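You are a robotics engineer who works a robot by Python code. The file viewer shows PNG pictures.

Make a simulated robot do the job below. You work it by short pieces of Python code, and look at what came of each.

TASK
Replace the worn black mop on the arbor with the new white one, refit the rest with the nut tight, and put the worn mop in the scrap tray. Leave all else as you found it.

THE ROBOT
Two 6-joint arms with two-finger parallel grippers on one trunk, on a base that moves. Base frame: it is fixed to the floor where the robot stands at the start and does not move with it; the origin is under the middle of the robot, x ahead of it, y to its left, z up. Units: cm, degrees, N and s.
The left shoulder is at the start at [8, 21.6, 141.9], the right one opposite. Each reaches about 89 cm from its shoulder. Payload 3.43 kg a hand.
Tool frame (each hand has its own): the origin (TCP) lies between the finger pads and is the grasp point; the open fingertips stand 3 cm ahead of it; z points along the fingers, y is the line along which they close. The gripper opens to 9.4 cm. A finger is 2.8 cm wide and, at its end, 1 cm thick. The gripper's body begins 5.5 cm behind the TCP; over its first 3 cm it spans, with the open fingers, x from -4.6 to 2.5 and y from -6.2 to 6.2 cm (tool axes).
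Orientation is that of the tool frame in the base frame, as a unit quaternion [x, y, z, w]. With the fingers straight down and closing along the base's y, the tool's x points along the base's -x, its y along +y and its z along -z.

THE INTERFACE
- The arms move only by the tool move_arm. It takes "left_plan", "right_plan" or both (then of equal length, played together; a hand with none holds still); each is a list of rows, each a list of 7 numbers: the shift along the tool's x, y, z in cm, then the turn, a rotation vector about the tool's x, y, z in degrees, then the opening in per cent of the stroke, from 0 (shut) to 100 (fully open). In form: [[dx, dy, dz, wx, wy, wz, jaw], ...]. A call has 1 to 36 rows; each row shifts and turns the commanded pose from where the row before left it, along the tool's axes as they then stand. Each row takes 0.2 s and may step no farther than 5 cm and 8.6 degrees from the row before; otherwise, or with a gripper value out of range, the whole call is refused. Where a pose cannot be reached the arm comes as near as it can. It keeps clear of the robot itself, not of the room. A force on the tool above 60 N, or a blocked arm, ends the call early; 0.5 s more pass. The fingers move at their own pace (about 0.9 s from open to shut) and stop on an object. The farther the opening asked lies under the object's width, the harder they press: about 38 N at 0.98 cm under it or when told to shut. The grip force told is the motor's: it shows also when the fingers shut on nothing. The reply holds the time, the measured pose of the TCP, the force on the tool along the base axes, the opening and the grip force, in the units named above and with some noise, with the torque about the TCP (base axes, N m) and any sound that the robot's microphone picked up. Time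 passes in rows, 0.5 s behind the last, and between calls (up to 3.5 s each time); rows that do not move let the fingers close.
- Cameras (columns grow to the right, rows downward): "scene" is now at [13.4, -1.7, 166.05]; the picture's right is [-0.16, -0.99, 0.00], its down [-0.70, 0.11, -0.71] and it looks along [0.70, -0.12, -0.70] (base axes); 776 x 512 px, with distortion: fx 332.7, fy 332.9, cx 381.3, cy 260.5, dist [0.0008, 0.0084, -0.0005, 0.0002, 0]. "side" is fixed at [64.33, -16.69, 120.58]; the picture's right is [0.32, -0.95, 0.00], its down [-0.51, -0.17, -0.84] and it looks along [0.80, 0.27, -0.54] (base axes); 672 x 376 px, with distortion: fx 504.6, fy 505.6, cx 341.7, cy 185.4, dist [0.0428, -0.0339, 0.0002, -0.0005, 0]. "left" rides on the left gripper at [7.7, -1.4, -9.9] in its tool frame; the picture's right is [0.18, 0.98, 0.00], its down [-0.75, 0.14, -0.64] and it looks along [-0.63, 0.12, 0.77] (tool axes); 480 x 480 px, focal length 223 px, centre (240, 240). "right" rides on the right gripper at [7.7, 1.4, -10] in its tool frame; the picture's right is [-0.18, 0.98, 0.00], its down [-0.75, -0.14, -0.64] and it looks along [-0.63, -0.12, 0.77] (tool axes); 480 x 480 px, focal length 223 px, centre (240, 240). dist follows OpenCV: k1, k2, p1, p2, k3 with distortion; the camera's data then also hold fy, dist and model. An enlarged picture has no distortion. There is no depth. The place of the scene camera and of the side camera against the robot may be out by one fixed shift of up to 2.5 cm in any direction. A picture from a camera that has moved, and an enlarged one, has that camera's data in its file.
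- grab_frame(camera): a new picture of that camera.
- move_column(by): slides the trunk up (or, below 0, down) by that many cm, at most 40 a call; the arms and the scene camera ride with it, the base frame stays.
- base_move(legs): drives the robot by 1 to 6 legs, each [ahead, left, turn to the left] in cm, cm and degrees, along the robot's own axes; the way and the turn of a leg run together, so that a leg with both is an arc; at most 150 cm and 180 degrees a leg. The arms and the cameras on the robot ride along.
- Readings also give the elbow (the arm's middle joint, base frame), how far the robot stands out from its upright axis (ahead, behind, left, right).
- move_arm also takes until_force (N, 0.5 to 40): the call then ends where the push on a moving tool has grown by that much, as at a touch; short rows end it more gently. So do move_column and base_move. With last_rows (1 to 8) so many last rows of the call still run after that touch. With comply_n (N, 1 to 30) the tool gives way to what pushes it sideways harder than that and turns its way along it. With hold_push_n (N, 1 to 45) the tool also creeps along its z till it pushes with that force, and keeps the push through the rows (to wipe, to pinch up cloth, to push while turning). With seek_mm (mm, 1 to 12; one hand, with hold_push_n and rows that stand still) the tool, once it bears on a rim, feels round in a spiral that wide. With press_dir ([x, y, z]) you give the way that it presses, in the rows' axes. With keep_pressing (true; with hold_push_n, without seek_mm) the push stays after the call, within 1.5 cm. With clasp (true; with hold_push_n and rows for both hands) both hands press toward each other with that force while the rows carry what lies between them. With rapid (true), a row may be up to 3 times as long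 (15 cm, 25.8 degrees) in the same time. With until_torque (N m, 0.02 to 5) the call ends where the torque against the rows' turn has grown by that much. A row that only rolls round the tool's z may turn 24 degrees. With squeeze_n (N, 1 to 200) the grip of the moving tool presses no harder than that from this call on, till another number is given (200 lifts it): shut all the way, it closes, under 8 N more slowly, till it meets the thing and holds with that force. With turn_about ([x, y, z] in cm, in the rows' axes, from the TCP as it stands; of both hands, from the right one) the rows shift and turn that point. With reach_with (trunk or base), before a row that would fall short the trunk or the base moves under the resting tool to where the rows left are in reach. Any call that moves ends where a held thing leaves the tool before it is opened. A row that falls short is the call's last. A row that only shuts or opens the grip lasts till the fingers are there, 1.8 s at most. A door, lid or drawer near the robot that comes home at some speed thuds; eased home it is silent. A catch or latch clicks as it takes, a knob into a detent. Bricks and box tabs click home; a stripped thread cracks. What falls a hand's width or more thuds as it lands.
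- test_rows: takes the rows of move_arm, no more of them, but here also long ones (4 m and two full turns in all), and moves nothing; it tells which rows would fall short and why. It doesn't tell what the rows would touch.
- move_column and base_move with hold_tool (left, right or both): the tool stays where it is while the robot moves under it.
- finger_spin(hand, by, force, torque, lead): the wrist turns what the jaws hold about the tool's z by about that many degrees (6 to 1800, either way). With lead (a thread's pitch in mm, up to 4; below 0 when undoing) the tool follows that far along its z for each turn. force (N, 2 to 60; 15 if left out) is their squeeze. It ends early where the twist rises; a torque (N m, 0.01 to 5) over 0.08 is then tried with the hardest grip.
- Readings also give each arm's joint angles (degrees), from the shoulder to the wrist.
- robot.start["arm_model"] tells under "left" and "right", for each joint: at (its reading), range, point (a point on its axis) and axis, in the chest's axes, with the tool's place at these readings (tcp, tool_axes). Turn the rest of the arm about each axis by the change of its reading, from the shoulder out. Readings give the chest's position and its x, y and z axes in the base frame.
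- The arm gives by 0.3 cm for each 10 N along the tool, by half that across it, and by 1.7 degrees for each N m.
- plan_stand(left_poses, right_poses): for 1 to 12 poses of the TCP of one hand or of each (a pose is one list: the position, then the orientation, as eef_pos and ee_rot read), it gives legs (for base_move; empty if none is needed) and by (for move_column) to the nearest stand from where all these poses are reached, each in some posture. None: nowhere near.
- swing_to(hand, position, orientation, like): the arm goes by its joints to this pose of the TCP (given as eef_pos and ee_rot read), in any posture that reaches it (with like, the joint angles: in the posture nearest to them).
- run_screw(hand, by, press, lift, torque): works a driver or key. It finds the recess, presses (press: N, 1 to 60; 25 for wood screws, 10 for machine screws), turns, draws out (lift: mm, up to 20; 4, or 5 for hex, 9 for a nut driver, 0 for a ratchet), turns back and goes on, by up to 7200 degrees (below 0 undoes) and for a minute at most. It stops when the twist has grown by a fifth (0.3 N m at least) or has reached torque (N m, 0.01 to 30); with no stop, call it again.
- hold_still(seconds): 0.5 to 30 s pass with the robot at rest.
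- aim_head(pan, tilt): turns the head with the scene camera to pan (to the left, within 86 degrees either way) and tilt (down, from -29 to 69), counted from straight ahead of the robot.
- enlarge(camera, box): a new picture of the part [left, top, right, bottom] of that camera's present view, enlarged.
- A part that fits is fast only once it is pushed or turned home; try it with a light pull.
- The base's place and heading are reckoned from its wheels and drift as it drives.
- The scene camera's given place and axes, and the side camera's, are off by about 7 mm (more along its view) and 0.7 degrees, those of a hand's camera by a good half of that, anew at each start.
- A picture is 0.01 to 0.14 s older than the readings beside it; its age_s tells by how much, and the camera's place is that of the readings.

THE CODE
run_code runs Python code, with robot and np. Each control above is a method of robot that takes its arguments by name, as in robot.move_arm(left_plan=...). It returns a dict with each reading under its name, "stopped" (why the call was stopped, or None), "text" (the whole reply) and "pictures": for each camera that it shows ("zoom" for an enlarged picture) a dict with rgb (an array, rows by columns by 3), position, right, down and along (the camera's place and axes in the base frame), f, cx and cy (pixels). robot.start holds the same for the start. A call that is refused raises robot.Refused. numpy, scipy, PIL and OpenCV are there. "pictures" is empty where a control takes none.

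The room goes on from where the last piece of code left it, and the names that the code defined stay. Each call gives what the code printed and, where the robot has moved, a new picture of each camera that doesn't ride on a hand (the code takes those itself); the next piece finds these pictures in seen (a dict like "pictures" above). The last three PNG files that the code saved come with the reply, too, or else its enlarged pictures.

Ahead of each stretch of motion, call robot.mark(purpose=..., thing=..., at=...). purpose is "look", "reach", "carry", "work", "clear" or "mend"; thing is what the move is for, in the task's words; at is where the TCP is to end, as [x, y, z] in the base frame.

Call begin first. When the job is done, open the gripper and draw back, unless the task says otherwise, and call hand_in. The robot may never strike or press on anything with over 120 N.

Request:
begin()

```text
The code runs in /workdir/runs/start0.
time: 0.0
left_eef_pos: [50.19, 17.47, 95.28]
left_ee_rot: [0.0, 1.0, 0.0, 0.0]
left_force: [0.6, 0.7, -0.1]
left_ft_torque: [0.03, 0.0, -0.01]
left_finger_gap: 9.4
left_gripper_force: 0.1
left_joint angles: [-5.7, 12.8, 0.0, 99.3, 0.0, -112.1, 5.7]
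left_elbow: [19.72, 20.28, 107.28]
right_eef_pos: [48.23, -24.69, 93.99]
right_ee_rot: [0.0, 1.0, 0.0, 0.0]
right_force: [-0.2, 0.0, -0.2]
right_ft_torque: [-0.01, 0.01, 0.0]
right_finger_gap: 9.4
right_gripper_force: 0.0
right_joint angles: [4.3, 9.0, 0.0, 101.8, 0.0, -110.8, -4.3]
right_elbow: [17.26, -22.33, 106.56]
trunk travel left (down, up): [-75.0, 9.0]
robot x, y, heading: [-0.14, -0.05, -0.1]
stands out: [54.9, 33.2, 30.4, 30.8]
chest position: [0.07, -0.01, 141.96]
chest axes: [[1.0, 0.0, -0.0002], [0.0, 1.0, 0.0], [0.0002, 0.0, 1.0]]
head pan, tilt: [-9.3, 44.8]
at 0 s; pictures: scene, side
```

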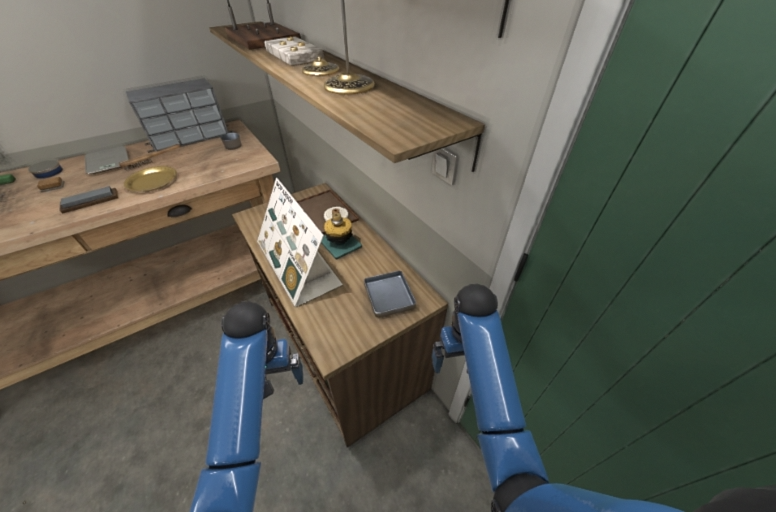

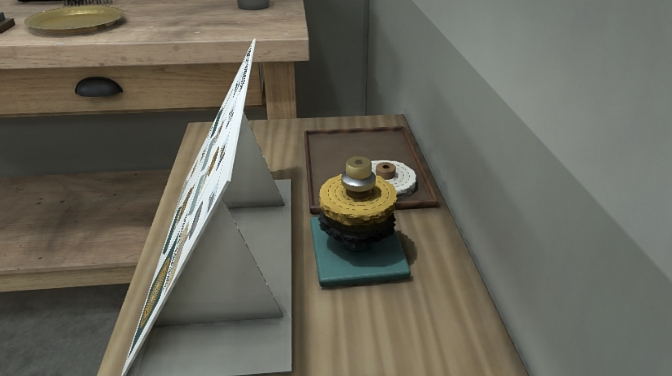

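```python
import pickle
print(robot.start.keys())
for k,v in robot.start.items():
    if k not in('pictures',): print(k, v)
for c,p in robot.start['pictures'].items():
    print(c,{k:v for k,v in p.items() if k!='rgb'})
r=robot.enlarge(camera='side',box=[290,130,430,290])
print(r['text'])
r2=robot.enlarge(camera='scene',box=[280,170,430,330])
print(r2['text'])
```

```text
dict_keys(['stopped', 'text', 'time', 'left_eef_pos', 'left_ee_rot', 'left_force', 'left_ft_torque', 'left_finger_gap', 'left_gripper_force', 'left_joint angles', 'left_elbow', 'right_eef_pos', 'right_ee_rot', 'right_force', 'right_ft_torque', 'right_finger_gap', 'right_gripper_force', 'right_joint angles', 'right_elbow', 'trunk travel left (down, up)', 'robot x, y, heading', 'stands out', 'chest position', 'chest axes', 'head pan, tilt', 'pictures', 'arm_model'])
stopped None
text time: 0.0
left_eef_pos: [50.19, 17.47, 95.28]
left_ee_rot: [0.0, 1.0, 0.0, 0.0]
left_force: [0.6, 0.7, -0.1]
left_ft_torque: [0.03, 0.0, -0.01]
left_finger_gap: 9.4
left_gripper_force: 0.1
left_joint angles: [-5.7, 12.8, 0.0, 99.3, 0.0, -112.1, 5.7]
left_elbow: [19.72, 20.28, 107.28]
right_eef_pos: [48.23, -24.69, 93.99]
right_ee_rot: [0.0, 1.0, 0.0, 0.0]
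right_force: [-0.2, 0.0, -0.2]
right_ft_torque: [-0.01, 0.01, 0.0]
right_finger_gap: 9.4
right_gripper_force: 0.0
right_joint angles: [4.3, 9.0, 0.0, 101.8, 0.0, -110.8, -4.3]
right_elbow: [17.26, -22.33, 106.56]
trunk travel left (down, up): [-75.0, 9.0]
robot x, y, heading: [-0.14, -0.05, -0.1]
stands out: [54.9, 33.2, 30.4, 30.8]
chest position: [0.07, -0.01, 141.96]
chest axes: [[1.0, 0.0, -0.0002], [0.0, 1.0, 0.0], [0.0002, 0.0, 1.0]]
head pan, tilt: [-9.3, 44.8]
time 0.0
left_eef_pos [50.19, 17.47, 95.28]
left_ee_rot [0.0, 1.0, 0.0, 0.0]
left_force [0.6, 0.7, -0.1]
left_ft_torque [0.03, 0.0, -0.01]
left_finger_gap 9.4
left_gripper_force 0.1
left_joint angles [-5.7, 12.8, 0.0, 99.3, 0.0, -112.1, 5.7]
left_elbow [19.72, 20.28, 107.28]
right_eef_pos [48.23, -24.69, 93.99]
right_ee_rot [0.0, 1.0, 0.0, 0.0]
right_force [-0.2, 0.0, -0.2]
right_ft_torque [-0.01, 0.01, 0.0]
right_finger_gap 9.4
right_gripper_force 0.0
right_joint angles [4.3, 9.0, 0.0, 101.8, 0.0, -110.8, -4.3]
right_elbow [17.26, -22.33, 106.56]
trunk travel left (down, up) [-75.0, 9.0]
robot x, y, heading [-0.14, -0.05, -0.1]
stands out [54.9, 33.2, 30.4, 30.8]
chest position [0.07, -0.01, 141.96]
chest axes [[1.0, 0.0, -0.0002], [0.0, 1.0, 0.0], [0.0002, 0.0, 1.0]]
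head pan, tilt [-9.3, 44.8]
arm_model {'left': {'at': [-5.67, 12.78, 0.0, 99.28, 0.0, -112.06, 5.67], 'range': [[-107.0, 107.0], [-66.0, 124.0], [0.0, 0.0], [2.0, 147.0], [-164.0, 164.0], [-115.0, 115.0], [-172.0, 172.0]], 'point': [[7.97, 21.57, 10.21], [7.97, 21.57, 0.02], [10.37, 21.33, -10.58], [19.55, 20.42, -34.5], [30.3, 19.35, -34.11], [50.22, 17.37, -26.0], [50.22, 17.37, -33.0]], 'axis': [[-0.0002, 0.0, 1.0], [-0.0988, -0.9951, 0.0], [0.0, 0.0, 0.0], [-0.0988, -0.9951, 0.0], [-0.9222, 0.0916, -0.3758], [-0.0988, -0.9951, 0.0], [-0.0002, 0.0, 1.0]], 'slides': [False, False, False, False, False, False, False], 'tcp': [50.22, 17.37, -46.5], 'tool_axes': [[-1.0, 0.0, -0.0002], [0.0, 1.0, 0.0], [0.0002, 0.0, -1.0]]}, 'right': {'at': [4.35, 9.03, 0.0, 101.83, 0.0, -110.85, -4.35], 'range': [[-107.0, 107.0], [-66.0, 124.0], [0.0, 0.0], [2.0, 147.0], [-164.0, 164.0], [-115.0, 115.0], [-172.0, 172.0]], 'point': [[7.97, -21.56, 10.21], [7.97, -21.56, 0.02], [9.67, -21.69, -10.71], [17.29, -22.27, -35.19], [28.08, -23.09, -35.03], [48.2, -24.62, -27.34], [48.2, -24.62, -34.34]], 'axis': [[0.0002, 0.0, -1.0], [-0.0758, -0.9971, 0.0], [0.0, 0.0, 0.0], [-0.0758, -0.9971, 0.0], [0.9317, -0.0708, 0.3562], [-0.0758, -0.9971, 0.0], [0.0003, -0.0001, -1.0]], 'slides': [False, False, False, False, False, False, False], 'tcp': [48.2, -24.62, -47.84], 'tool_axes': [[-1.0, 0.0, -0.0003], [0.0, 1.0, -0.0001], [0.0003, -0.0001, -1.0]]}}
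scene {'position': array([ 13.4 ,  -1.7 , 166.05]), 'right': array([-0.1621, -0.9868,  0.    ]), 'down': array([-0.6952,  0.1142, -0.7097]), 'along': array([ 0.7003, -0.1151, -0.7045]), 'f': 332.7, 'cx': 381.3, 'cy': 260.5, 'fy': 332.9, 'dist': array([ 0.0008,  0.0084, -0.0005,  0.0002,  0.    ]), 'model': 'radial', 'age_s': 0.072}
right {'position': array([ 40.61, -23.27, 103.82]), 'right': array([0.1838, 0.983 , 0.0011]), 'down': array([ 0.7543, -0.1417,  0.641 ]), 'along': array([ 0.6303, -0.117 , -0.7675]), 'f': 223.4, 'cx': 240.0, 'cy': 240.0, 'age_s': 0.082}
left {'position': array([ 42.45,  16.05, 105.27]), 'right': array([-1.845e-01,  9.828e-01, -2.000e-04]), 'down': array([0.7538, 0.1416, 0.6416]), 'along': array([ 0.6306,  0.1182, -0.767 ]), 'f': 223.4, 'cx': 240.0, 'cy': 240.0, 'age_s': 0.082}
side {'position': array([ 64.33, -16.69, 120.58]), 'right': array([ 0.3195, -0.9476,  0.    ]), 'down': array([-0.5149, -0.1736, -0.8395]), 'along': array([ 0.7955,  0.2682, -0.5434]), 'f': 504.6, 'cx': 341.7, 'cy': 185.4, 'fy': 505.6, 'dist': array([ 0.0428, -0.0339,  0.0002, -0.0005,  0.    ]), 'model': 'radial', 'age_s': 0.095}
2.37 times; it has an f, cx and cy of its own
3.21 times; it has an f, cx and cy of its own
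at 0 s; pictures: 002_zoom.png, 003_zoom.png
```

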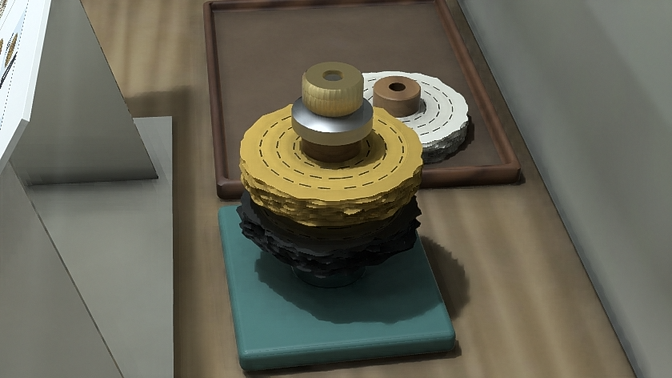

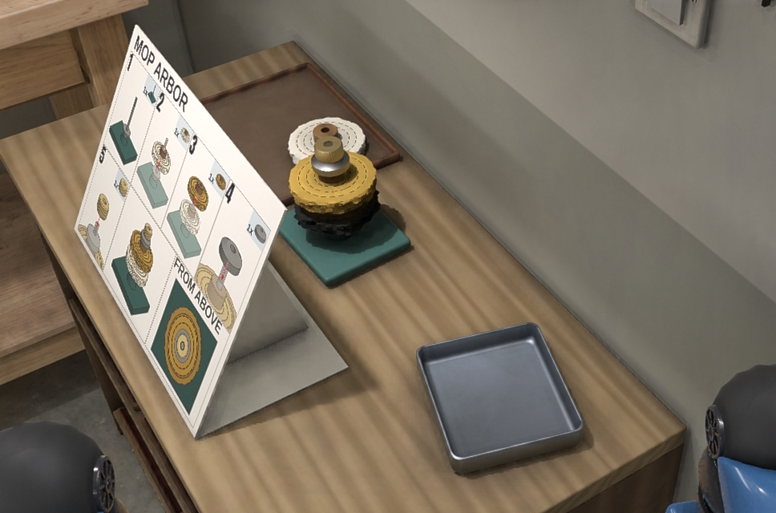

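```python
r=robot.enlarge(camera='scene',box=[250,172,340,310])
r=robot.enlarge(camera='side',box=[305,145,425,255])
r=robot.enlarge(camera='scene',box=[312,195,372,262])
```

```text
at 0 s; pictures: 004_zoom.png, 005_zoom.png, 006_zoom.png
```

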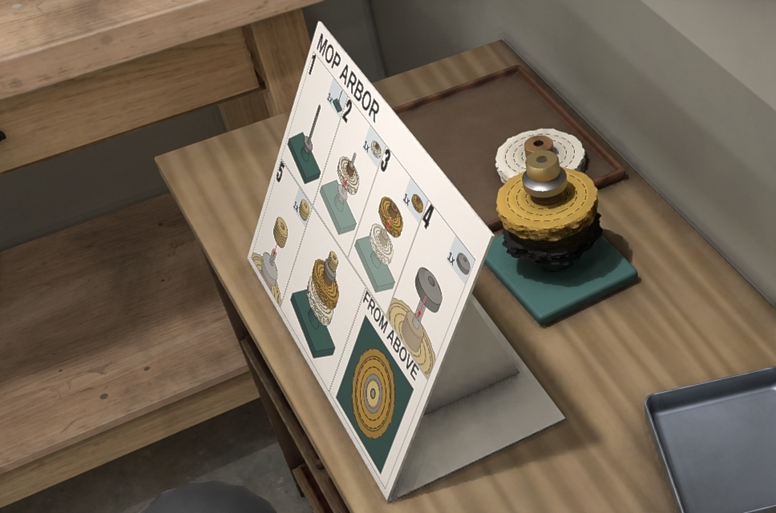

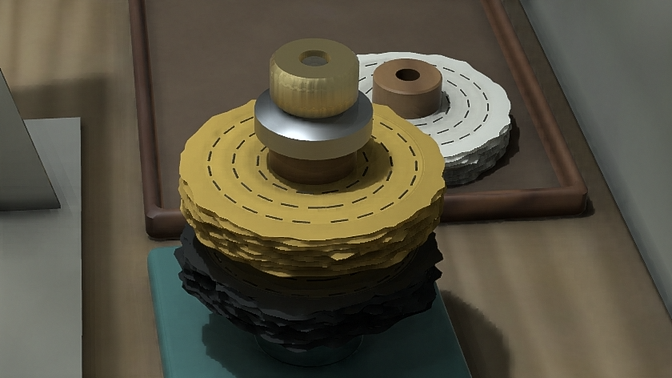

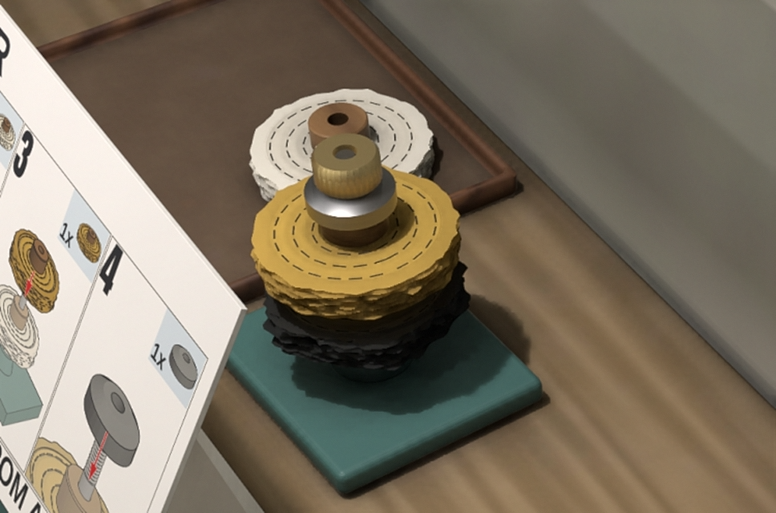

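```python
import cv2
from PIL import Image
from scipy.spatial.transform import Rotation as Rot
def ray(p,u,v):
    f=p['f']; fy=p.get('fy',f)
    if 'dist' in p and p['dist'] is not None and np.any(p['dist']):
        K=np.array([[f,0,p['cx']],[0,fy,p['cy']],[0,0,1.]])
        x,y=cv2.undistortPoints(np.array([[[u,v]]],float),K,np.array(p['dist'],float))[0,0]
    else: x=(u-p['cx'])/f; y=(v-p['cy'])/fy
    d=np.array(p['along'])+x*np.array(p['right'])+y*np.array(p['down'])
    return np.array(p['position'],float),d/np.linalg.norm(d)
def proj(p,X):
    X=np.atleast_2d(np.array(X,float))-np.array(p['position'])
    c=np.stack([X@p['right'],X@p['down'],X@p['along']],1)
    f=p['f']; fy=p.get('fy',f)
    K=np.array([[f,0,p['cx']],[0,fy,p['cy']],[0,0,1.]])
    d=np.array(p['dist'],float) if 'dist' in p and p['dist'] is not None else np.zeros(5)
    return cv2.projectPoints(c,np.zeros(3),np.zeros(3),K,d)[0][:,0]
def tri(*obs):
    A=np.zeros((3,3));b=np.zeros(3);rs=[]
    for p,u,v in obs:
        o,d=ray(p,u,v);M=np.eye(3)-np.outer(d,d);A+=M;b+=M@o;rs.append((o,M))
    X=np.linalg.solve(A,b)
    return X.round(2),[round(float(np.linalg.norm(M@(X-o))),2) for o,M in rs]
def onz(p,u,v,z):
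    o,d=ray(p,u,v);return (o+d*(z-o[2])/d[2]).round(2)
def zoom(cam,box):
    return robot.enlarge(camera=cam,box=box)['pictures']['zoom']
S0=robot.start['pictures']['scene'];D0=robot.start['pictures']['side']
zs=zoom('scene',[312,195,372,262]); zd=zoom('side',[305,145,425,255]); zd2=zoom('side',[290,130,430,290]); zs2=zoom('scene',[280,170,430,330])
print('nut top',tri((zs,345,151),(zd,314,58)))
print('white hub top',tri((zs,338,119),(zd,407,74)))
print('base near right corner',tri((zs,541,385),(zd2,454,337)))
print('base near left corner',tri((zs,345,481),(zd2,241,358)))
print('tray corner',tri((zs,514,178),(zd2,518,168)))
print('table far R',tri((zs2,293,41),(D0,403,114)))
print('table far L',tri((S0,233,214),(D0,188,122)))
print('sign top far',tri((zs2,136,25),(D0,254,39)))
print('sign top near',tri((zs2,286,207),(D0,230,181)))
z=zoom('scene',[255,175,330,250]); z2=zoom('scene',[255,235,330,310])
zz=zoom('scene',[250,172,340,310])
H=cv2.getPerspectiveTransform(np.float32([[320,21],[494,233],[391,499],[248,259]]),np.float32([[0,0],[1200,0],[1200,850],[0,850]]))
Image.fromarray(cv2.warpPerspective(zz['rgb'],H,(1200,850),flags=cv2.INTER_CUBIC)).save('sheet.png')
```

```text
nut top (array([117.03,  -1.3 ,  88.83]), [0.25, 0.25])
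white hub top (array([133.6 ,  -1.04,  78.78]), [0.29, 0.29])
base near right corner (array([110.33,  -9.92,  78.26]), [0.07, 0.07])
base near left corner (array([106.93,   0.54,  76.5 ]), [0.2, 0.2])
tray corner (array([127.82, -10.45,  77.81]), [0.26, 0.26])
table far R (array([164.49,   2.63,  74.07]), [0.47, 0.47])
table far L (array([146.67,  45.61,  73.24]), [0.0, 0.0])
sign top far (array([132.3 ,  19.99,  97.77]), [0.28, 0.28])
sign top near (array([94.93,  3.33, 98.25]), [0.13, 0.13])
at 0 s; pictures: sheet.png
```

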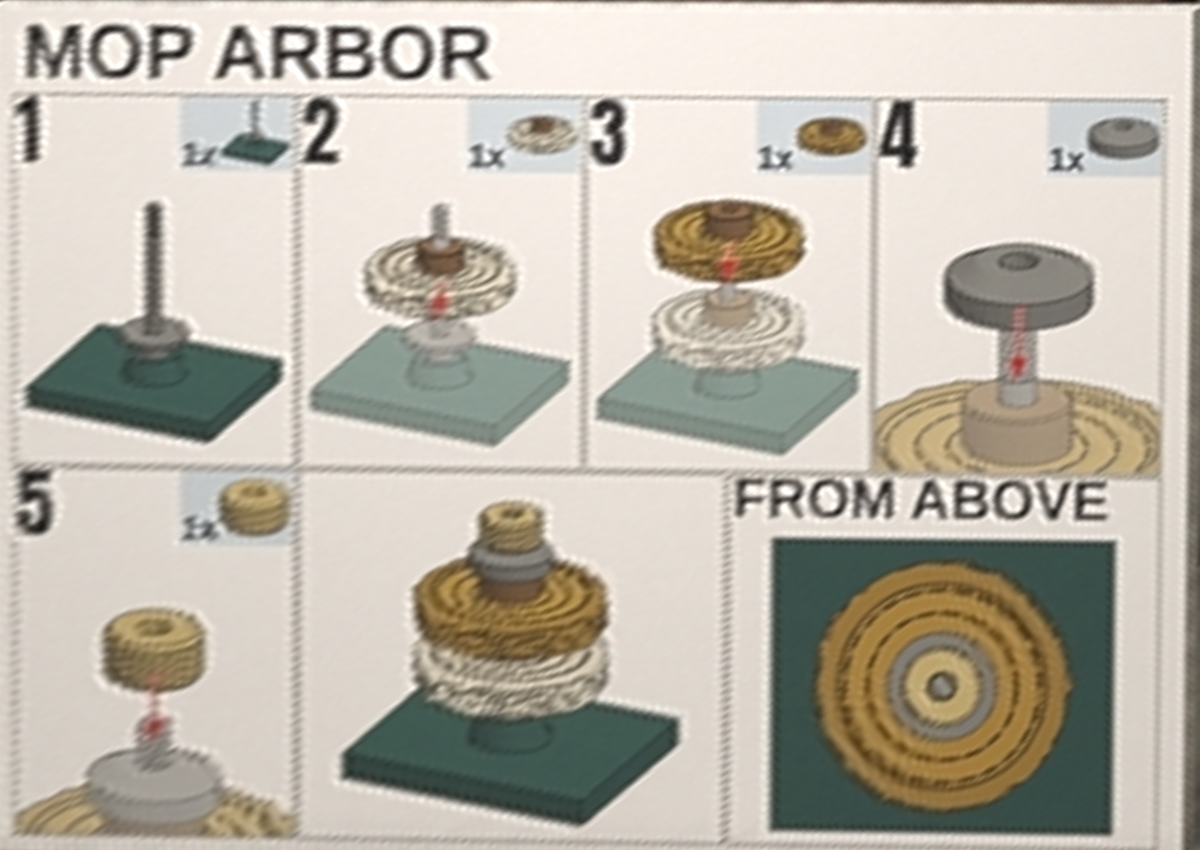

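```python
print('floor corners',onz(S0,347,446,0),onz(S0,432,390,0),'door frame',onz(S0,449,415,0),onz(S0,460,423,0))
for z in (72,74,76,78):
    print(z,'top',onz(S0,324,377,z),onz(S0,447,305,z),onz(S0,233,214,z),onz(S0,326,183,z))
for z in (120,125,130,135):
    print(z,'shelf',onz(S0,394,158,z),onz(S0,484,124,z),onz(S0,210,28,z))
a=zoom('scene',[300,270,520,460]); b=zoom('scene',[190,0,520,200])
Image.fromarray(S0['rgb']).resize((1552,1024),Image.LANCZOS).save('s.png')
Image.fromarray(a['rgb']).save('a.png');Image.fromarray(b['rgb']).save('b.png')
```

```text
floor corners [63.18  5.89  0.  ] [ 82.   -39.12   0.  ] door frame [ 68.77 -43.91   0.  ] [ 64.4  -47.94   0.  ]
72 top [61.25  7.66 72.  ] [ 81.09 -36.37  72.  ] [148.46  46.24  72.  ] [168.42   2.19  72.  ]
74 top [60.24  7.46 74.  ] [ 79.65 -35.63  74.  ] [145.58  45.22  74.  ] [165.12   2.11  74.  ]
76 top [59.22  7.27 76.  ] [ 78.21 -34.9   76.  ] [142.71  44.2   76.  ] [161.83   2.03  76.  ]
78 top [58.2   7.07 78.  ] [ 76.77 -34.16  78.  ] [139.84  43.18  78.  ] [158.53   1.94  78.  ]
120 shelf [ 99.42 -19.5  120.  ] [117.4  -53.54 120.  ] [288.45  65.87 120.  ]
125 shelf [ 90.08 -17.56 125.  ] [106.11 -47.91 125.  ] [258.59  58.53 125.  ]
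130 shelf [ 80.74 -15.63 130.  ] [ 94.82 -42.28 130.  ] [228.72  51.2  130.  ]
135 shelf [ 71.4 -13.7 135. ] [ 83.52 -36.65 135.  ] [198.86  43.86 135.  ]
at 0 s; pictures: s.png, a.png, b.png
```

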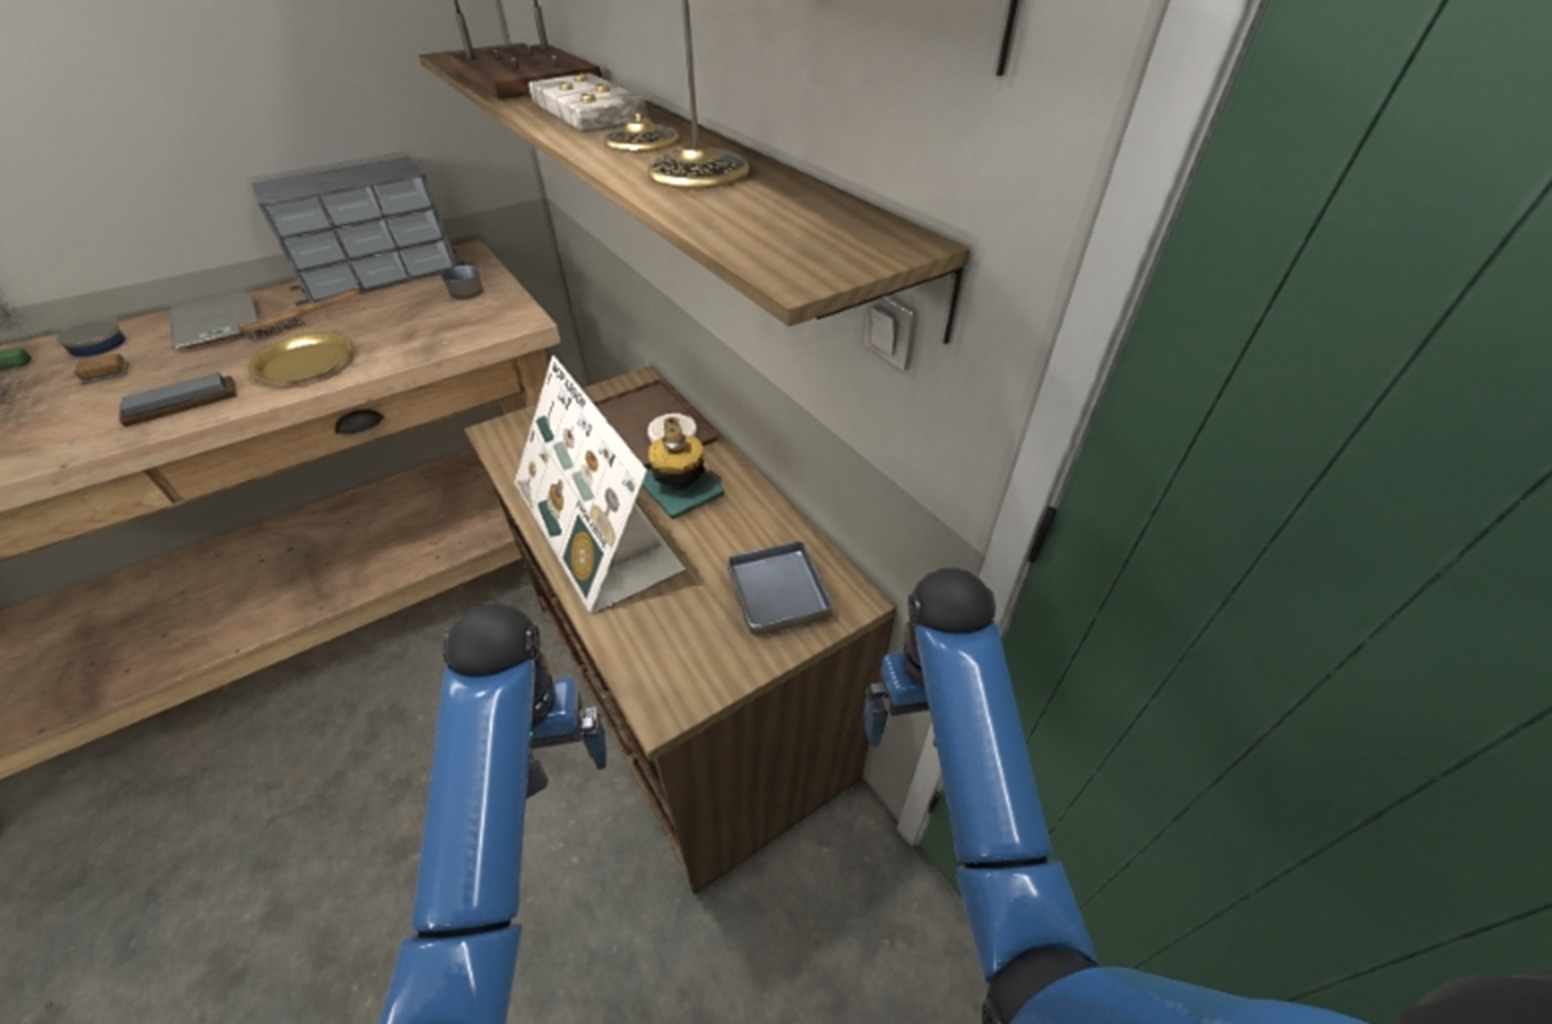

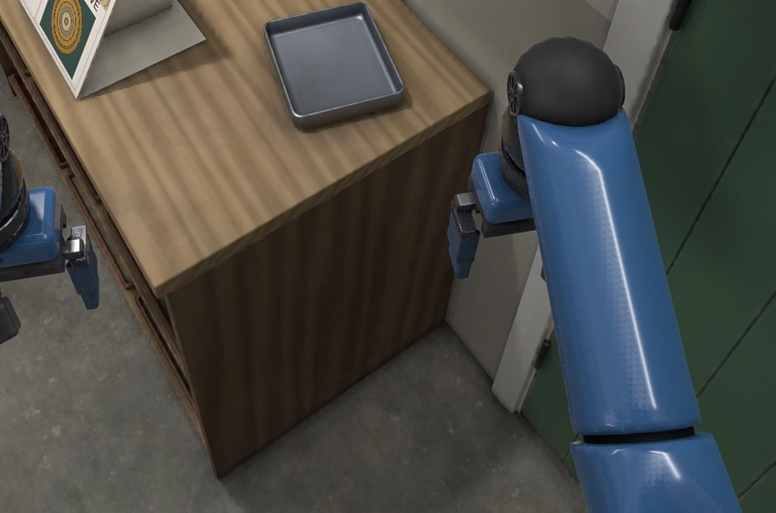

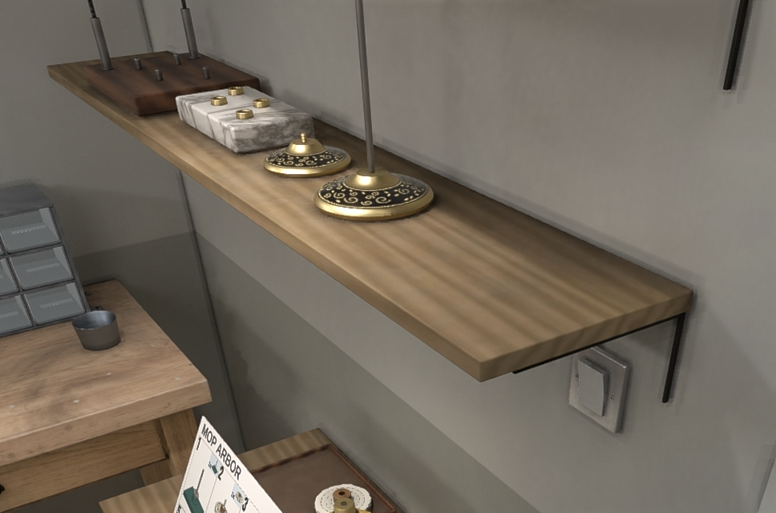

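```python
L0=robot.grab_frame(camera='left')['pictures']['left'];R0=robot.grab_frame(camera='right')['pictures']['right']
Image.fromarray(np.hstack([L0['rgb'],R0['rgb']])).resize((1920,960),Image.LANCZOS).save('h.png')
print(proj(L0,[117,-1.3,88.8]),proj(R0,[117,-1.3,88.8]))
```

```text
[[120.51772296 407.46142618]] [[379.34816312 415.57170569]]
at 0 s; pictures: h.png
```

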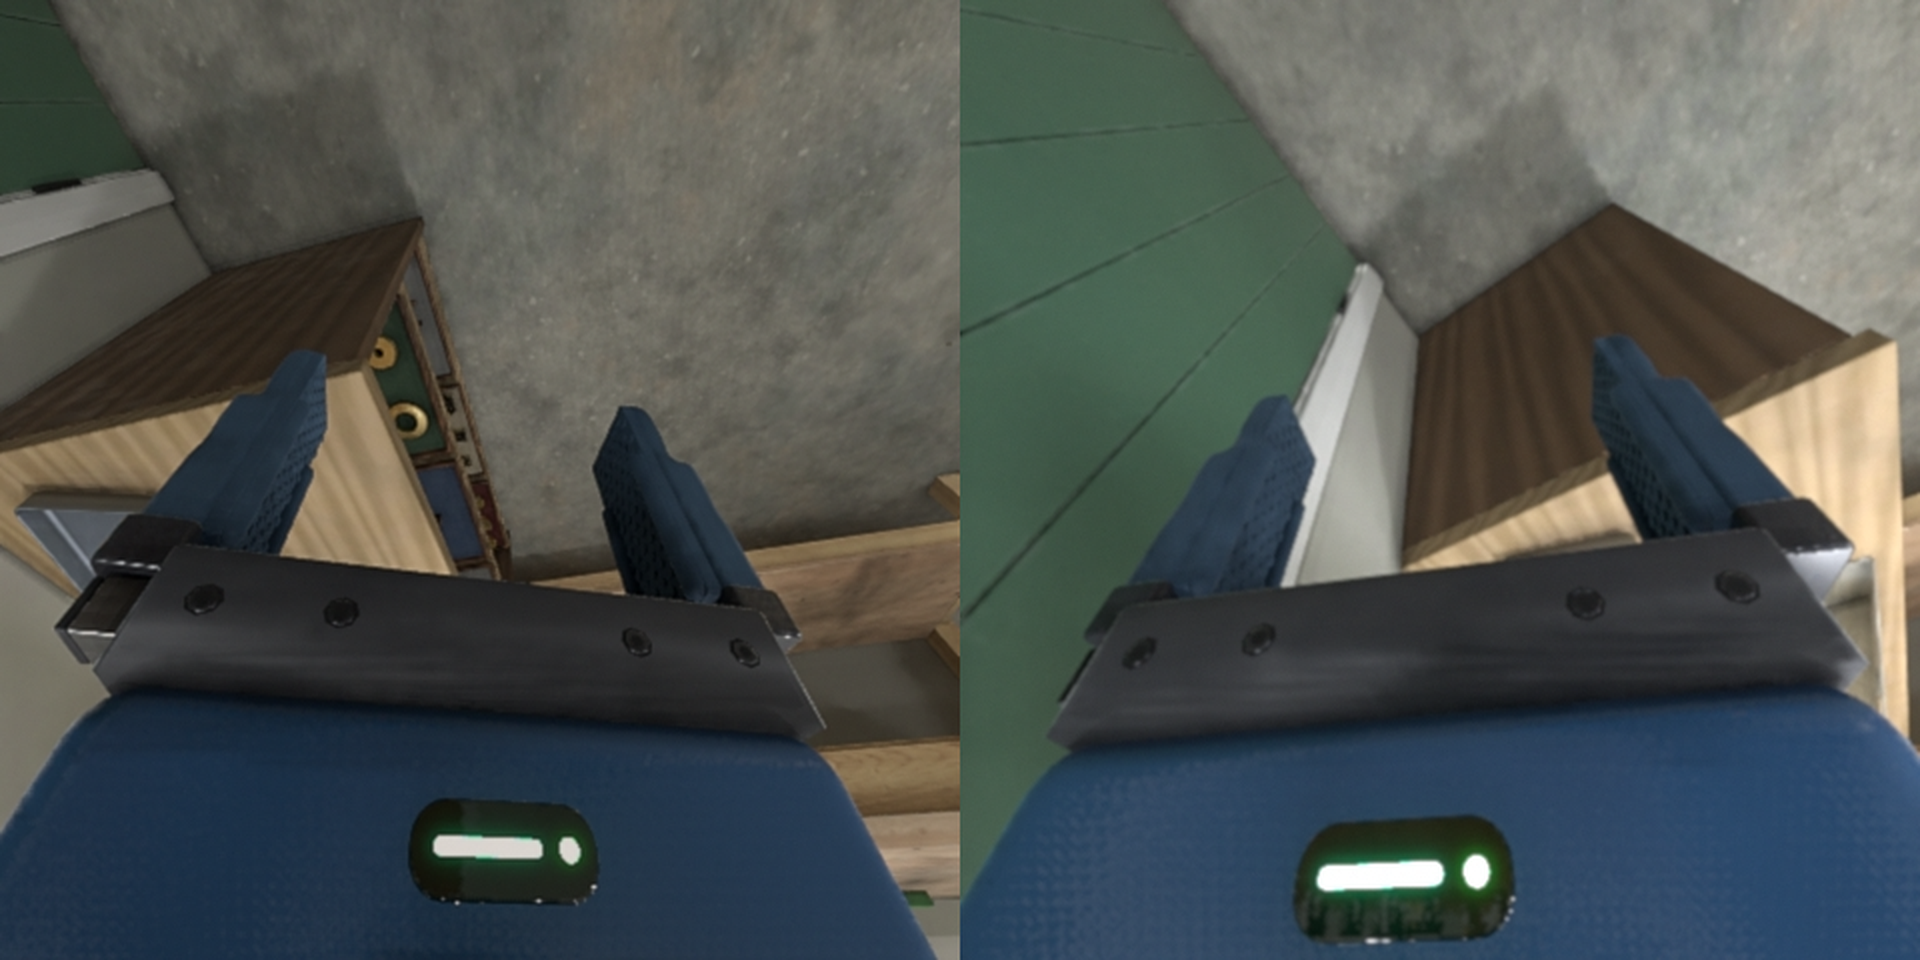

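```python
print('corner top',tri((L0,181,185),(R0,468,170.5)), tri((L0,181,185),(R0,468,170.5),(S0,324.5,377)))
print('corner floor',tri((L0,211,108.5),(R0,326,101.5)),onz(L0,211,108.5,0),onz(R0,326,101.5,0))
print('back floor',onz(L0,106,136,0),onz(R0,229.5,166.5,0))
print('back top',tri((R0,222,283),(S0,447,305)))
print('tray corner',tri((L0,9,254),(S0,376,312)))
T=np.array([np.cos(np.radians(24)),np.sin(np.radians(24))]);N=np.array([-T[1],T[0]])
def tn(X): X=np.array(X);return np.array([X[:2]@T,X[:2]@N,X[2]]).round(1)
print('bench corner',tri((S0,278,163),(D0,308,38)),tn(tri((S0,278,163),(D0,308,38))[0]))
zt=74.5
for nm,uv in dict(c1=(324.5,377),c2=(447,305),c3=(233,214),c4=(326,183),signbase1=(296,306),signbase2=(342,285),signfar=(258,242)).items(): print(nm,tn(onz(S0,*uv,zt)))
for uv in [(417,350),(536,323),(583,425),(456,462)]: print('grey',tn(onz(zs2,*uv,zt+2.5)))
for uv in [(305,131),(404,126),(439,204),(311,210)]: print('brown',tn(onz(D0,*uv,zt+1.5)))
for X in [[117.03,-1.3,88.83],[133.6,-1.04,78.78],[132.3,19.99,97.77],[94.93,3.33,98.25]]: print(tn(X))
print('floor bench',[tn(onz(S0,u,v,20)) for u,v in [(0,385),(258,277)]])
```

```text
corner top (array([61.15,  9.35, 70.01]), [0.11, 0.11]) (array([61.31,  8.66, 70.39]), [0.75, 0.58, 1.2])
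corner floor (array([61.46,  7.61,  0.89]), [0.21, 0.21]) [61.84  7.52  0.  ] [61.42  7.87  0.  ]
back floor [ 81.01 -37.02   0.  ] [ 80.24 -35.64   0.  ]
back top (array([ 84.04, -36.96,  67.45]), [1.02, 1.02])
tray corner (array([ 70.73, -10.49,  84.17]), [2.15, 2.15])
bench corner (array([159.53,  22.54,  89.83]), [0.13, 0.13]) [154.9 -44.3  89.8]
c1 [ 57.7 -17.7  74.5]
c2 [ 58.  -64.6  74.5]
c3 [150.6 -17.8  74.5]
c4 [150.9 -64.9  74.5]
signbase1 [ 86.2 -21.   74.5]
signbase2 [ 85.9 -38.8  74.5]
signfar [125.7 -21.   74.5]
grey [ 81.9 -45.9  77. ]
grey [ 78.  -59.5  77. ]
grey [ 63.3 -55.   77. ]
grey [ 66.6 -41.3  77. ]
brown [140.6 -42.6  76. ]
brown [140.9 -62.2  76. ]
brown [113.9 -62.3  76. ]
brown [114.2 -42.6  76. ]
[106.4 -48.8  88.8]
[121.6 -55.3  78.8]
[129.  -35.5  97.8]
[ 88.1 -35.6  98.2]
floor bench [array([162.1,  98. ,  20. ]), array([163.1, -19.1,  20. ])]
at 0 s; pictures: none, as the robot has not moved
```

```python
robot.mark(purpose='look',thing='floor beside the cabinet',at=[48.2,-24.7,94.0])
r=robot.aim_head(pan=-9,tilt=69)
print(r['text'])
```

```text
time: 1.3
left_eef_pos: [50.18, 17.47, 95.29]
left_ee_rot: [0.0, 1.0, 0.0, 0.0]
left_force: [-0.2, -0.1, -0.3]
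left_ft_torque: [-0.01, 0.0, -0.03]
left_finger_gap: 9.4
left_gripper_force: 0.0
left_joint angles: [-5.7, 12.8, 0.0, 99.3, 0.0, -112.1, 5.7]
left_elbow: [19.72, 20.28, 107.28]
right_eef_pos: [48.23, -24.69, 94.0]
right_ee_rot: [0.0, 1.0, 0.0, 0.0]
right_force: [-0.3, 0.2, -0.5]
right_ft_torque: [0.03, -0.01, -0.03]
right_finger_gap: 9.4
right_gripper_force: 0.0
right_joint angles: [4.3, 9.0, 0.0, 101.8, 0.0, -110.8, -4.4]
right_elbow: [17.26, -22.33, 106.56]
trunk travel left (down, up): [-75.0, 9.0]
robot x, y, heading: [-0.14, -0.05, -0.1]
stands out: [54.9, 33.2, 30.4, 30.8]
chest position: [0.06, -0.01, 141.96]
chest axes: [[1.0, 0.0, -0.0001], [0.0, 1.0, 0.0], [0.0001, 0.0, 1.0]]
head pan, tilt: [-9.0, 68.8]
at 1 s; pictures: scene, side
```

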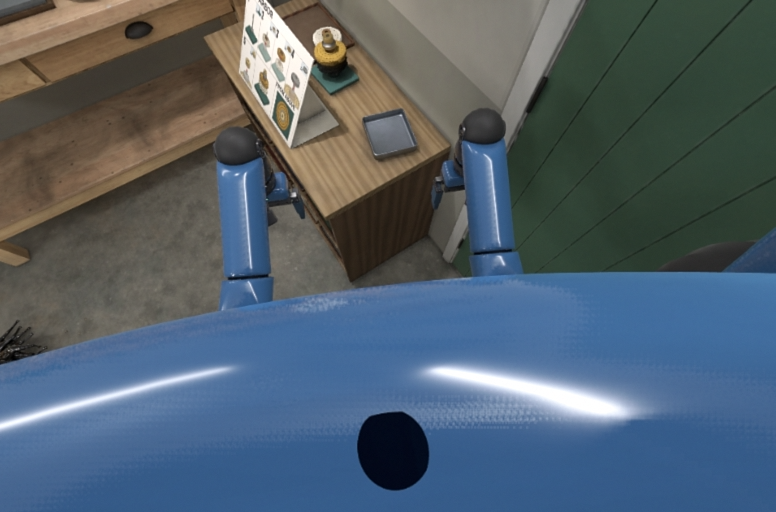

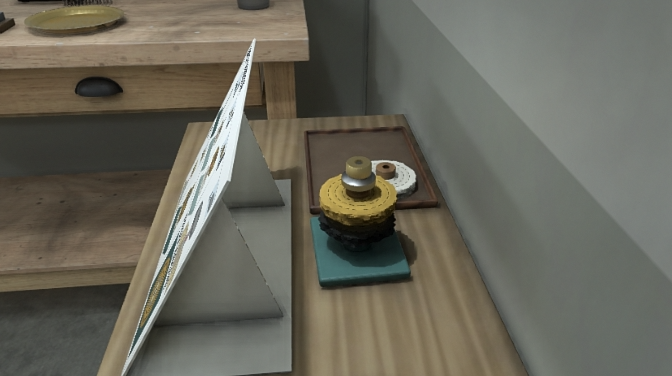

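```python
S1=seen['scene']
print({k:v for k,v in S1.items() if k!='rgb'})
for uv in [(45,349),(18,322),(22,266),(351,281)]: print(uv,onz(S1,*uv,0),tn(onz(S1,*uv,0)),tn(onz(S1,*uv,30)))
def W(t,n,z): return np.array([*(t*T+n*N),z])
def Rdown(yaw):  # yaw of the direction opposite to tool x (camera is on the side yaw+180)
    return Rot.from_euler('z',yaw,degrees=True)*Rot.from_quat([0,1,0,0])
def pose(t,n,z,yaw): return list(W(t,n,z))+list(Rdown(yaw).as_quat())
P=[pose(107,-48,88,0),pose(107,-48,80,0),pose(122,-55,77,0),pose(74,-50,78,0),pose(107,-48,94,0)]
for kw in (dict(right_poses=P),dict(left_poses=P),dict(right_poses=P[:1]),dict(right_poses=P[2:3]),dict(left_poses=P[2:3]),dict(left_poses=P[:2],right_poses=P[:2])):
    try:
        r=robot.plan_stand(**kw); print(list(kw),r)
    except Exception as e: print(e)
z=zoom('scene',[0,280,120,400])
```

```text
{'position': array([  9.73,  -1.06, 162.37]), 'right': array([-0.1562, -0.9877,  0.    ]), 'down': array([-0.9208,  0.1456, -0.3617]), 'along': array([ 0.3573, -0.0565, -0.9323]), 'f': 332.7, 'cx': 381.3, 'cy': 260.5, 'fy': 332.9, 'dist': array([ 0.0008,  0.0084, -0.0005,  0.0002,  0.    ]), 'model': 'radial', 'age_s': 0.091}
(45, 349) [ 52.51 152.31   0.  ] [109.9 117.8   0. ] [91.2 95.1 30. ]
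(18, 322) [ 67.82 167.36   0.  ] [130.  125.3   0. ] [107.6 101.2  30. ]
(22, 266) [ 97.72 172.11   0.  ] [159.3 117.5   0. ] [131.4  94.9  30. ]
(351, 281) [63.28  6.16  0.  ] [ 60.3 -20.1   0. ] [ 50.7 -17.3  30. ]
['right_poses'] {'stopped': None, 'text': 'legs: None\nby: None', 'legs': None, 'by': None, 'pictures': {}}
['left_poses'] {'stopped': None, 'text': 'legs: None\nby: None', 'legs': None, 'by': None, 'pictures': {}}
['right_poses'] {'stopped': None, 'text': 'legs: [[75.0, 52.5, 0.0]]\nby: -10.0', 'legs': [[75.0, 52.5, 0.0]], 'by': -10.0, 'pictures': {}}
['right_poses'] {'stopped': None, 'text': 'legs: [[97.5, 60.0, 0.0], [0.0, 0.0, 15.0]]\nby: -20.0', 'legs': [[97.5, 60.0, 0.0], [0.0, 0.0, 15.0]], 'by': -20.0, 'pictures': {}}
['left_poses'] {'stopped': None, 'text': 'legs: [[90.0, 52.5, 0.0], [0.0, 0.0, -90.0]]\nby: -20.0', 'legs': [[90.0, 52.5, 0.0], [0.0, 0.0, -90.0]], 'by': -20.0, 'pictures': {}}
['left_poses', 'right_poses'] {'stopped': None, 'text': 'legs: [[82.5, 45.0, 0.0], [0.0, 0.0, -60.0]]\nby: -10.0', 'legs': [[82.5, 45.0, 0.0], [0.0, 0.0, -60.0]], 'by': -10.0, 'pictures': {}}
at 1 s; pictures: scene, side, 026_zoom.png
```

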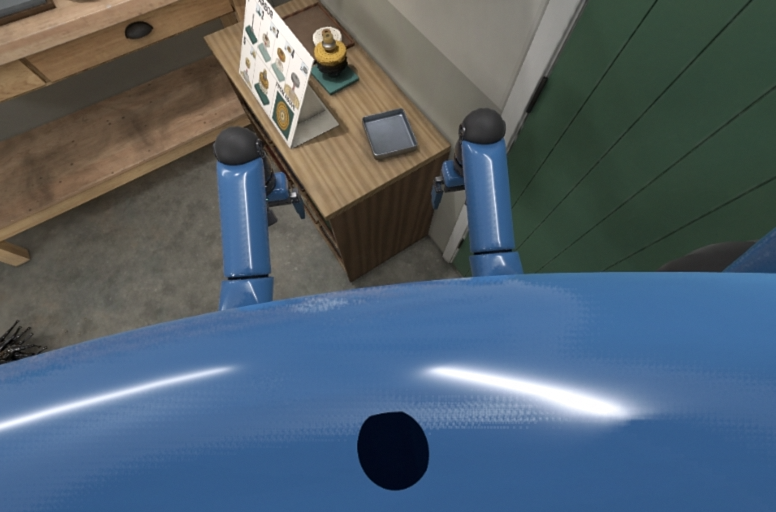

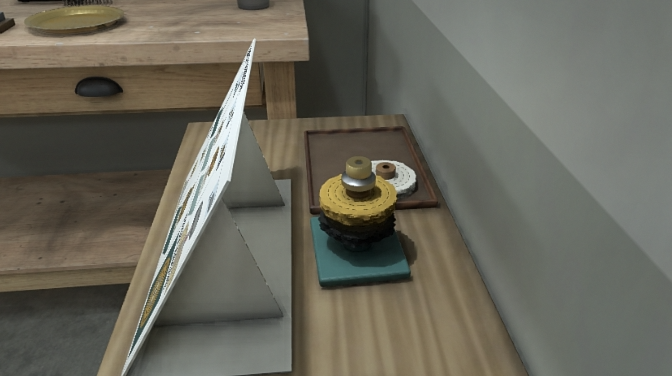

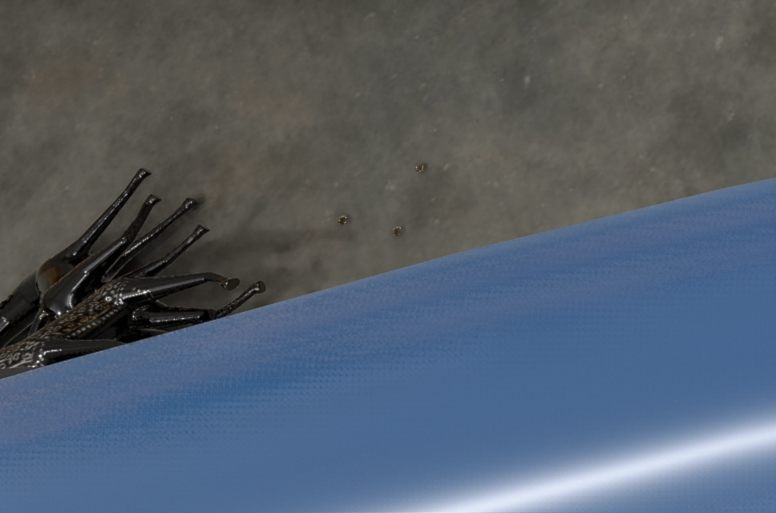

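```python
import time
def ask(**kw):
    r=robot.plan_stand(**kw)
    if r['legs'] is None: return None
    x,y=r['legs'][0][:2] if r['legs'] else (0,0); h=sum(l[2] for l in r['legs'])
    return (tn([x,y,0])[:2].tolist(),h,r['by'])
t0=time.time()
A=[pose(107,-48,88,0),pose(107,-48,80,0),pose(107,-48,94,0)]
Wm=[pose(122,-55,77,0)];G=[pose(76,-49,78,0)]
for nm,P in dict(A=A,AW=A+Wm,AG=A+G,G=G).items():
    print(nm,'R',ask(right_poses=P),'L',ask(left_poses=P))
print('L white, R grey',ask(left_poses=A+Wm,right_poses=A+G))
print('L white, R grey',ask(left_poses=Wm,right_poses=G))
print(time.time()-t0)
```

```text
A R ([96.7, 14.4], 15.0, 0.0) L None
AW R ([103.6, 11.4], 30.0, 0.0) L None
AG R ([73.1, 16.7], 0.0, -10.0) L None
G R ([27.4, -12.2], 15.0, -20.0) L ([21.3, -25.9], -15.0, -20.0)
L white, R grey None
L white, R grey ([93.7, 7.6], -60.0, -20.0)
8.215893030166626
at 1 s; pictures: scene, side
```

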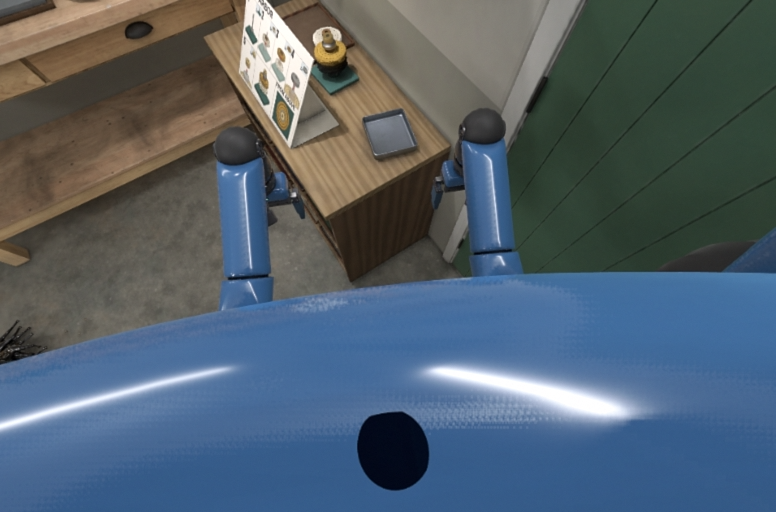

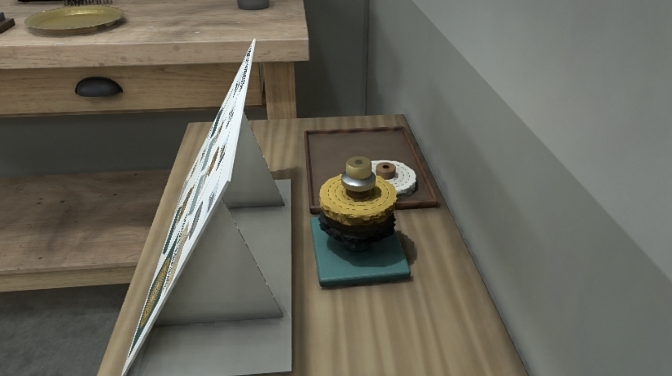

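```python
from scipy.optimize import least_squares
AM=robot.start['arm_model']
def fk(hand,q):
    m=AM[hand];R=np.eye(3);p=np.zeros(3);pts=[];Rs=[]
    for i in range(7):
        a=np.array(m['axis'][i],float);c=np.array(m['point'][i],float)
        pts.append(R@c+p)
        if np.linalg.norm(a)>0:
            Ri=Rot.from_rotvec(a/np.linalg.norm(a)*np.radians(q[i]-m['at'][i])).as_matrix()
            p=p+R@(c-Ri@c);R=R@Ri
    return R@np.array(m['tcp'])+p,R@np.array(m['tool_axes']).T,np.array(pts)
IDX=[0,1,3,4,5,6]
def ik(hand,P,Rm,q0=None):
    m=AM[hand];rg=np.array(m['range'])[IDX]
    if q0 is None: q0=m['at']
    def full(x): q=np.zeros(7);q[IDX]=x;return q
    def f(x):
        p,R,_=fk(hand,full(x));return np.r_[p-P,Rot.from_matrix(R@Rm.T).as_rotvec()*30]
    s=least_squares(f,np.clip(np.array(q0,float)[IDX],rg[:,0]+.1,rg[:,1]-.1),bounds=(rg[:,0],rg[:,1]),xtol=1e-6,ftol=1e-8)
    return full(s.x),np.linalg.norm(s.fun)
def segd(a,b,c,d):
    s=np.linspace(0,1,25)[:,None];A=a+(b-a)*s
    u=np.clip(((A-c)@(d-c))/((d-c)@(d-c)),0,1)[:,None]
    return np.linalg.norm(A-(c+(d-c)*u),axis=1).min()
SG=(W(88,-35,96.5),W(130,-35,96.5))
def check(tc,nc,h,zc,t,n,z,yaw,hand='right'):
    C=W(tc,nc,zc);Rb=Rot.from_euler('z',h,degrees=True).as_matrix()
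    P=Rb.T@(W(t,n,z)-C);Rm=Rb.T@Rdown(yaw).as_matrix()
    q0=[70,40,0,50,0,-90,0]
    q,e=ik(hand,P,Rm,q0);pts=fk(hand,q)[2]@Rb.T+C
    cl=min(segd(pts[4],pts[5],*SG)-4.2,segd(pts[3],pts[4],*SG)-5.5)
    return q.round(0),round(e,2),round(cl,1)
jobs=dict(nut=(107,-48,88),up=(107,-48,94),low=(107,-48,79.5),white=(122,-55,77),grey=(76,-49,78),park1=(93,-55,74),park2=(90,-47,74))
for tc,nc,h in [(100,17.5,0),(105,17.5,0),(98,16,8),(104,14,24)]:
  for zc in (134,138,142):
    print((tc,nc,h,zc),{k:check(tc,nc,h,zc,*v,-66)[1:] for k,v in jobs.items()})
```

```text
(100, 17.5, 0, 134) {'nut': (np.float64(0.0), np.float64(1.8)), 'up': (np.float64(3.16), np.float64(2.5)), 'low': (np.float64(0.0), np.float64(-2.5)), 'white': (np.float64(0.0), np.float64(-0.6)), 'grey': (np.float64(0.0), np.float64(0.4)), 'park1': (np.float64(0.0), np.float64(-3.8)), 'park2': (np.float64(0.0), np.float64(-2.6))}
(100, 17.5, 0, 138) {'nut': (np.float64(0.0), np.float64(3.8)), 'up': (np.float64(0.31), np.float64(5.0)), 'low': (np.float64(0.0), np.float64(-0.8)), 'white': (np.float64(0.0), np.float64(4.9)), 'grey': (np.float64(0.0), np.float64(1.8)), 'park1': (np.float64(0.0), np.float64(-0.5)), 'park2': (np.float64(0.0), np.float64(-4.0))}
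(100, 17.5, 0, 142) {'nut': (np.float64(0.0), np.float64(5.7)), 'up': (np.float64(0.0), np.float64(7.5)), 'low': (np.float64(0.0), np.float64(1.0)), 'white': (np.float64(1.98), np.float64(8.1)), 'grey': (np.float64(0.0), np.float64(4.2)), 'park1': (np.float64(0.43), np.float64(6.0)), 'park2': (np.float64(0.0), np.float64(-2.1))}
(105, 17.5, 0, 134) {'nut': (np.float64(0.0), np.float64(1.8)), 'up': (np.float64(3.35), np.float64(2.7)), 'low': (np.float64(0.0), np.float64(-2.6)), 'white': (np.float64(0.0), np.float64(-2.0)), 'grey': (np.float64(0.0), np.float64(-0.4)), 'park1': (np.float64(0.0), np.float64(-3.6)), 'park2': (np.float64(0.0), np.float64(-2.8))}
(105, 17.5, 0, 138) {'nut': (np.float64(0.0), np.float64(3.8)), 'up': (np.float64(0.49), np.float64(5.0)), 'low': (np.float64(0.0), np.float64(-0.9)), 'white': (np.float64(0.0), np.float64(1.8)), 'grey': (np.float64(0.0), np.float64(1.9)), 'park1': (np.float64(0.0), np.float64(0.1)), 'park2': (np.float64(0.0), np.float64(-3.8))}
(105, 17.5, 0, 142) {'nut': (np.float64(0.0), np.float64(5.6)), 'up': (np.float64(0.0), np.float64(7.6)), 'low': (np.float64(0.0), np.float64(0.8)), 'white': (np.float64(0.65), np.float64(8.0)), 'grey': (np.float64(0.0), np.float64(5.2)), 'park1': (np.float64(0.95), np.float64(6.2)), 'park2': (np.float64(0.0), np.float64(-1.8))}
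(98, 16, 8, 134) {'nut': (np.float64(0.0), np.float64(1.6)), 'up': (np.float64(3.59), np.float64(2.4)), 'low': (np.float64(0.0), np.float64(-2.7)), 'white': (np.float64(0.0), np.float64(-1.9)), 'grey': (np.float64(0.0), np.float64(-0.3)), 'park1': (np.float64(0.0), np.float64(-4.1)), 'park2': (np.float64(0.0), np.float64(-2.4))}
(98, 16, 8, 138) {'nut': (np.float64(0.0), np.float64(3.6)), 'up': (np.float64(0.74), np.float64(4.7)), 'low': (np.float64(0.0), np.float64(-1.0)), 'white': (np.float64(0.0), np.float64(2.0)), 'grey': (np.float64(0.0), np.float64(1.2)), 'park1': (np.float64(0.0), np.float64(-1.4)), 'park2': (np.float64(0.0), np.float64(-4.1))}
(98, 16, 8, 142) {'nut': (np.float64(0.0), np.float64(5.5)), 'up': (np.float64(0.0), np.float64(7.2)), 'low': (np.float64(0.0), np.float64(0.7)), 'white': (np.float64(0.72), np.float64(8.2)), 'grey': (np.float64(0.0), np.float64(3.6)), 'park1': (np.float64(0.0), np.float64(3.6)), 'park2': (np.float64(0.0), np.float64(-2.3))}
(104, 14, 24, 134) {'nut': (np.float64(0.0), np.float64(1.5)), 'up': (np.float64(3.81), np.float64(2.4)), 'low': (np.float64(0.0), np.float64(-2.8)), 'white': (np.float64(0.0), np.float64(-3.8)), 'grey': (np.float64(18.52), np.float64(-3.5)), 'park1': (np.float64(3.54), np.float64(-3.4)), 'park2': (np.float64(7.84), np.float64(-2.9))}
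(104, 14, 24, 138) {'nut': (np.float64(0.0), np.float64(3.5)), 'up': (np.float64(0.96), np.float64(4.6)), 'low': (np.float64(0.0), np.float64(-1.1)), 'white': (np.float64(0.0), np.float64(-1.0)), 'grey': (np.float64(18.52), np.float64(-0.2)), 'park1': (np.float64(3.54), np.float64(0.7)), 'park2': (np.float64(7.84), np.float64(-3.2))}
(104, 14, 24, 142) {'nut': (np.float64(0.0), np.float64(5.4)), 'up': (np.float64(0.0), np.float64(7.1)), 'low': (np.float64(0.0), np.float64(0.6)), 'white': (np.float64(0.0), np.float64(2.5)), 'grey': (np.float64(18.52), np.float64(4.0)), 'park1': (np.float64(3.72), np.float64(6.6)), 'park2': (np.float64(7.84), np.float64(-0.7))}
at 1 s; pictures: none, as the robot has not moved
```

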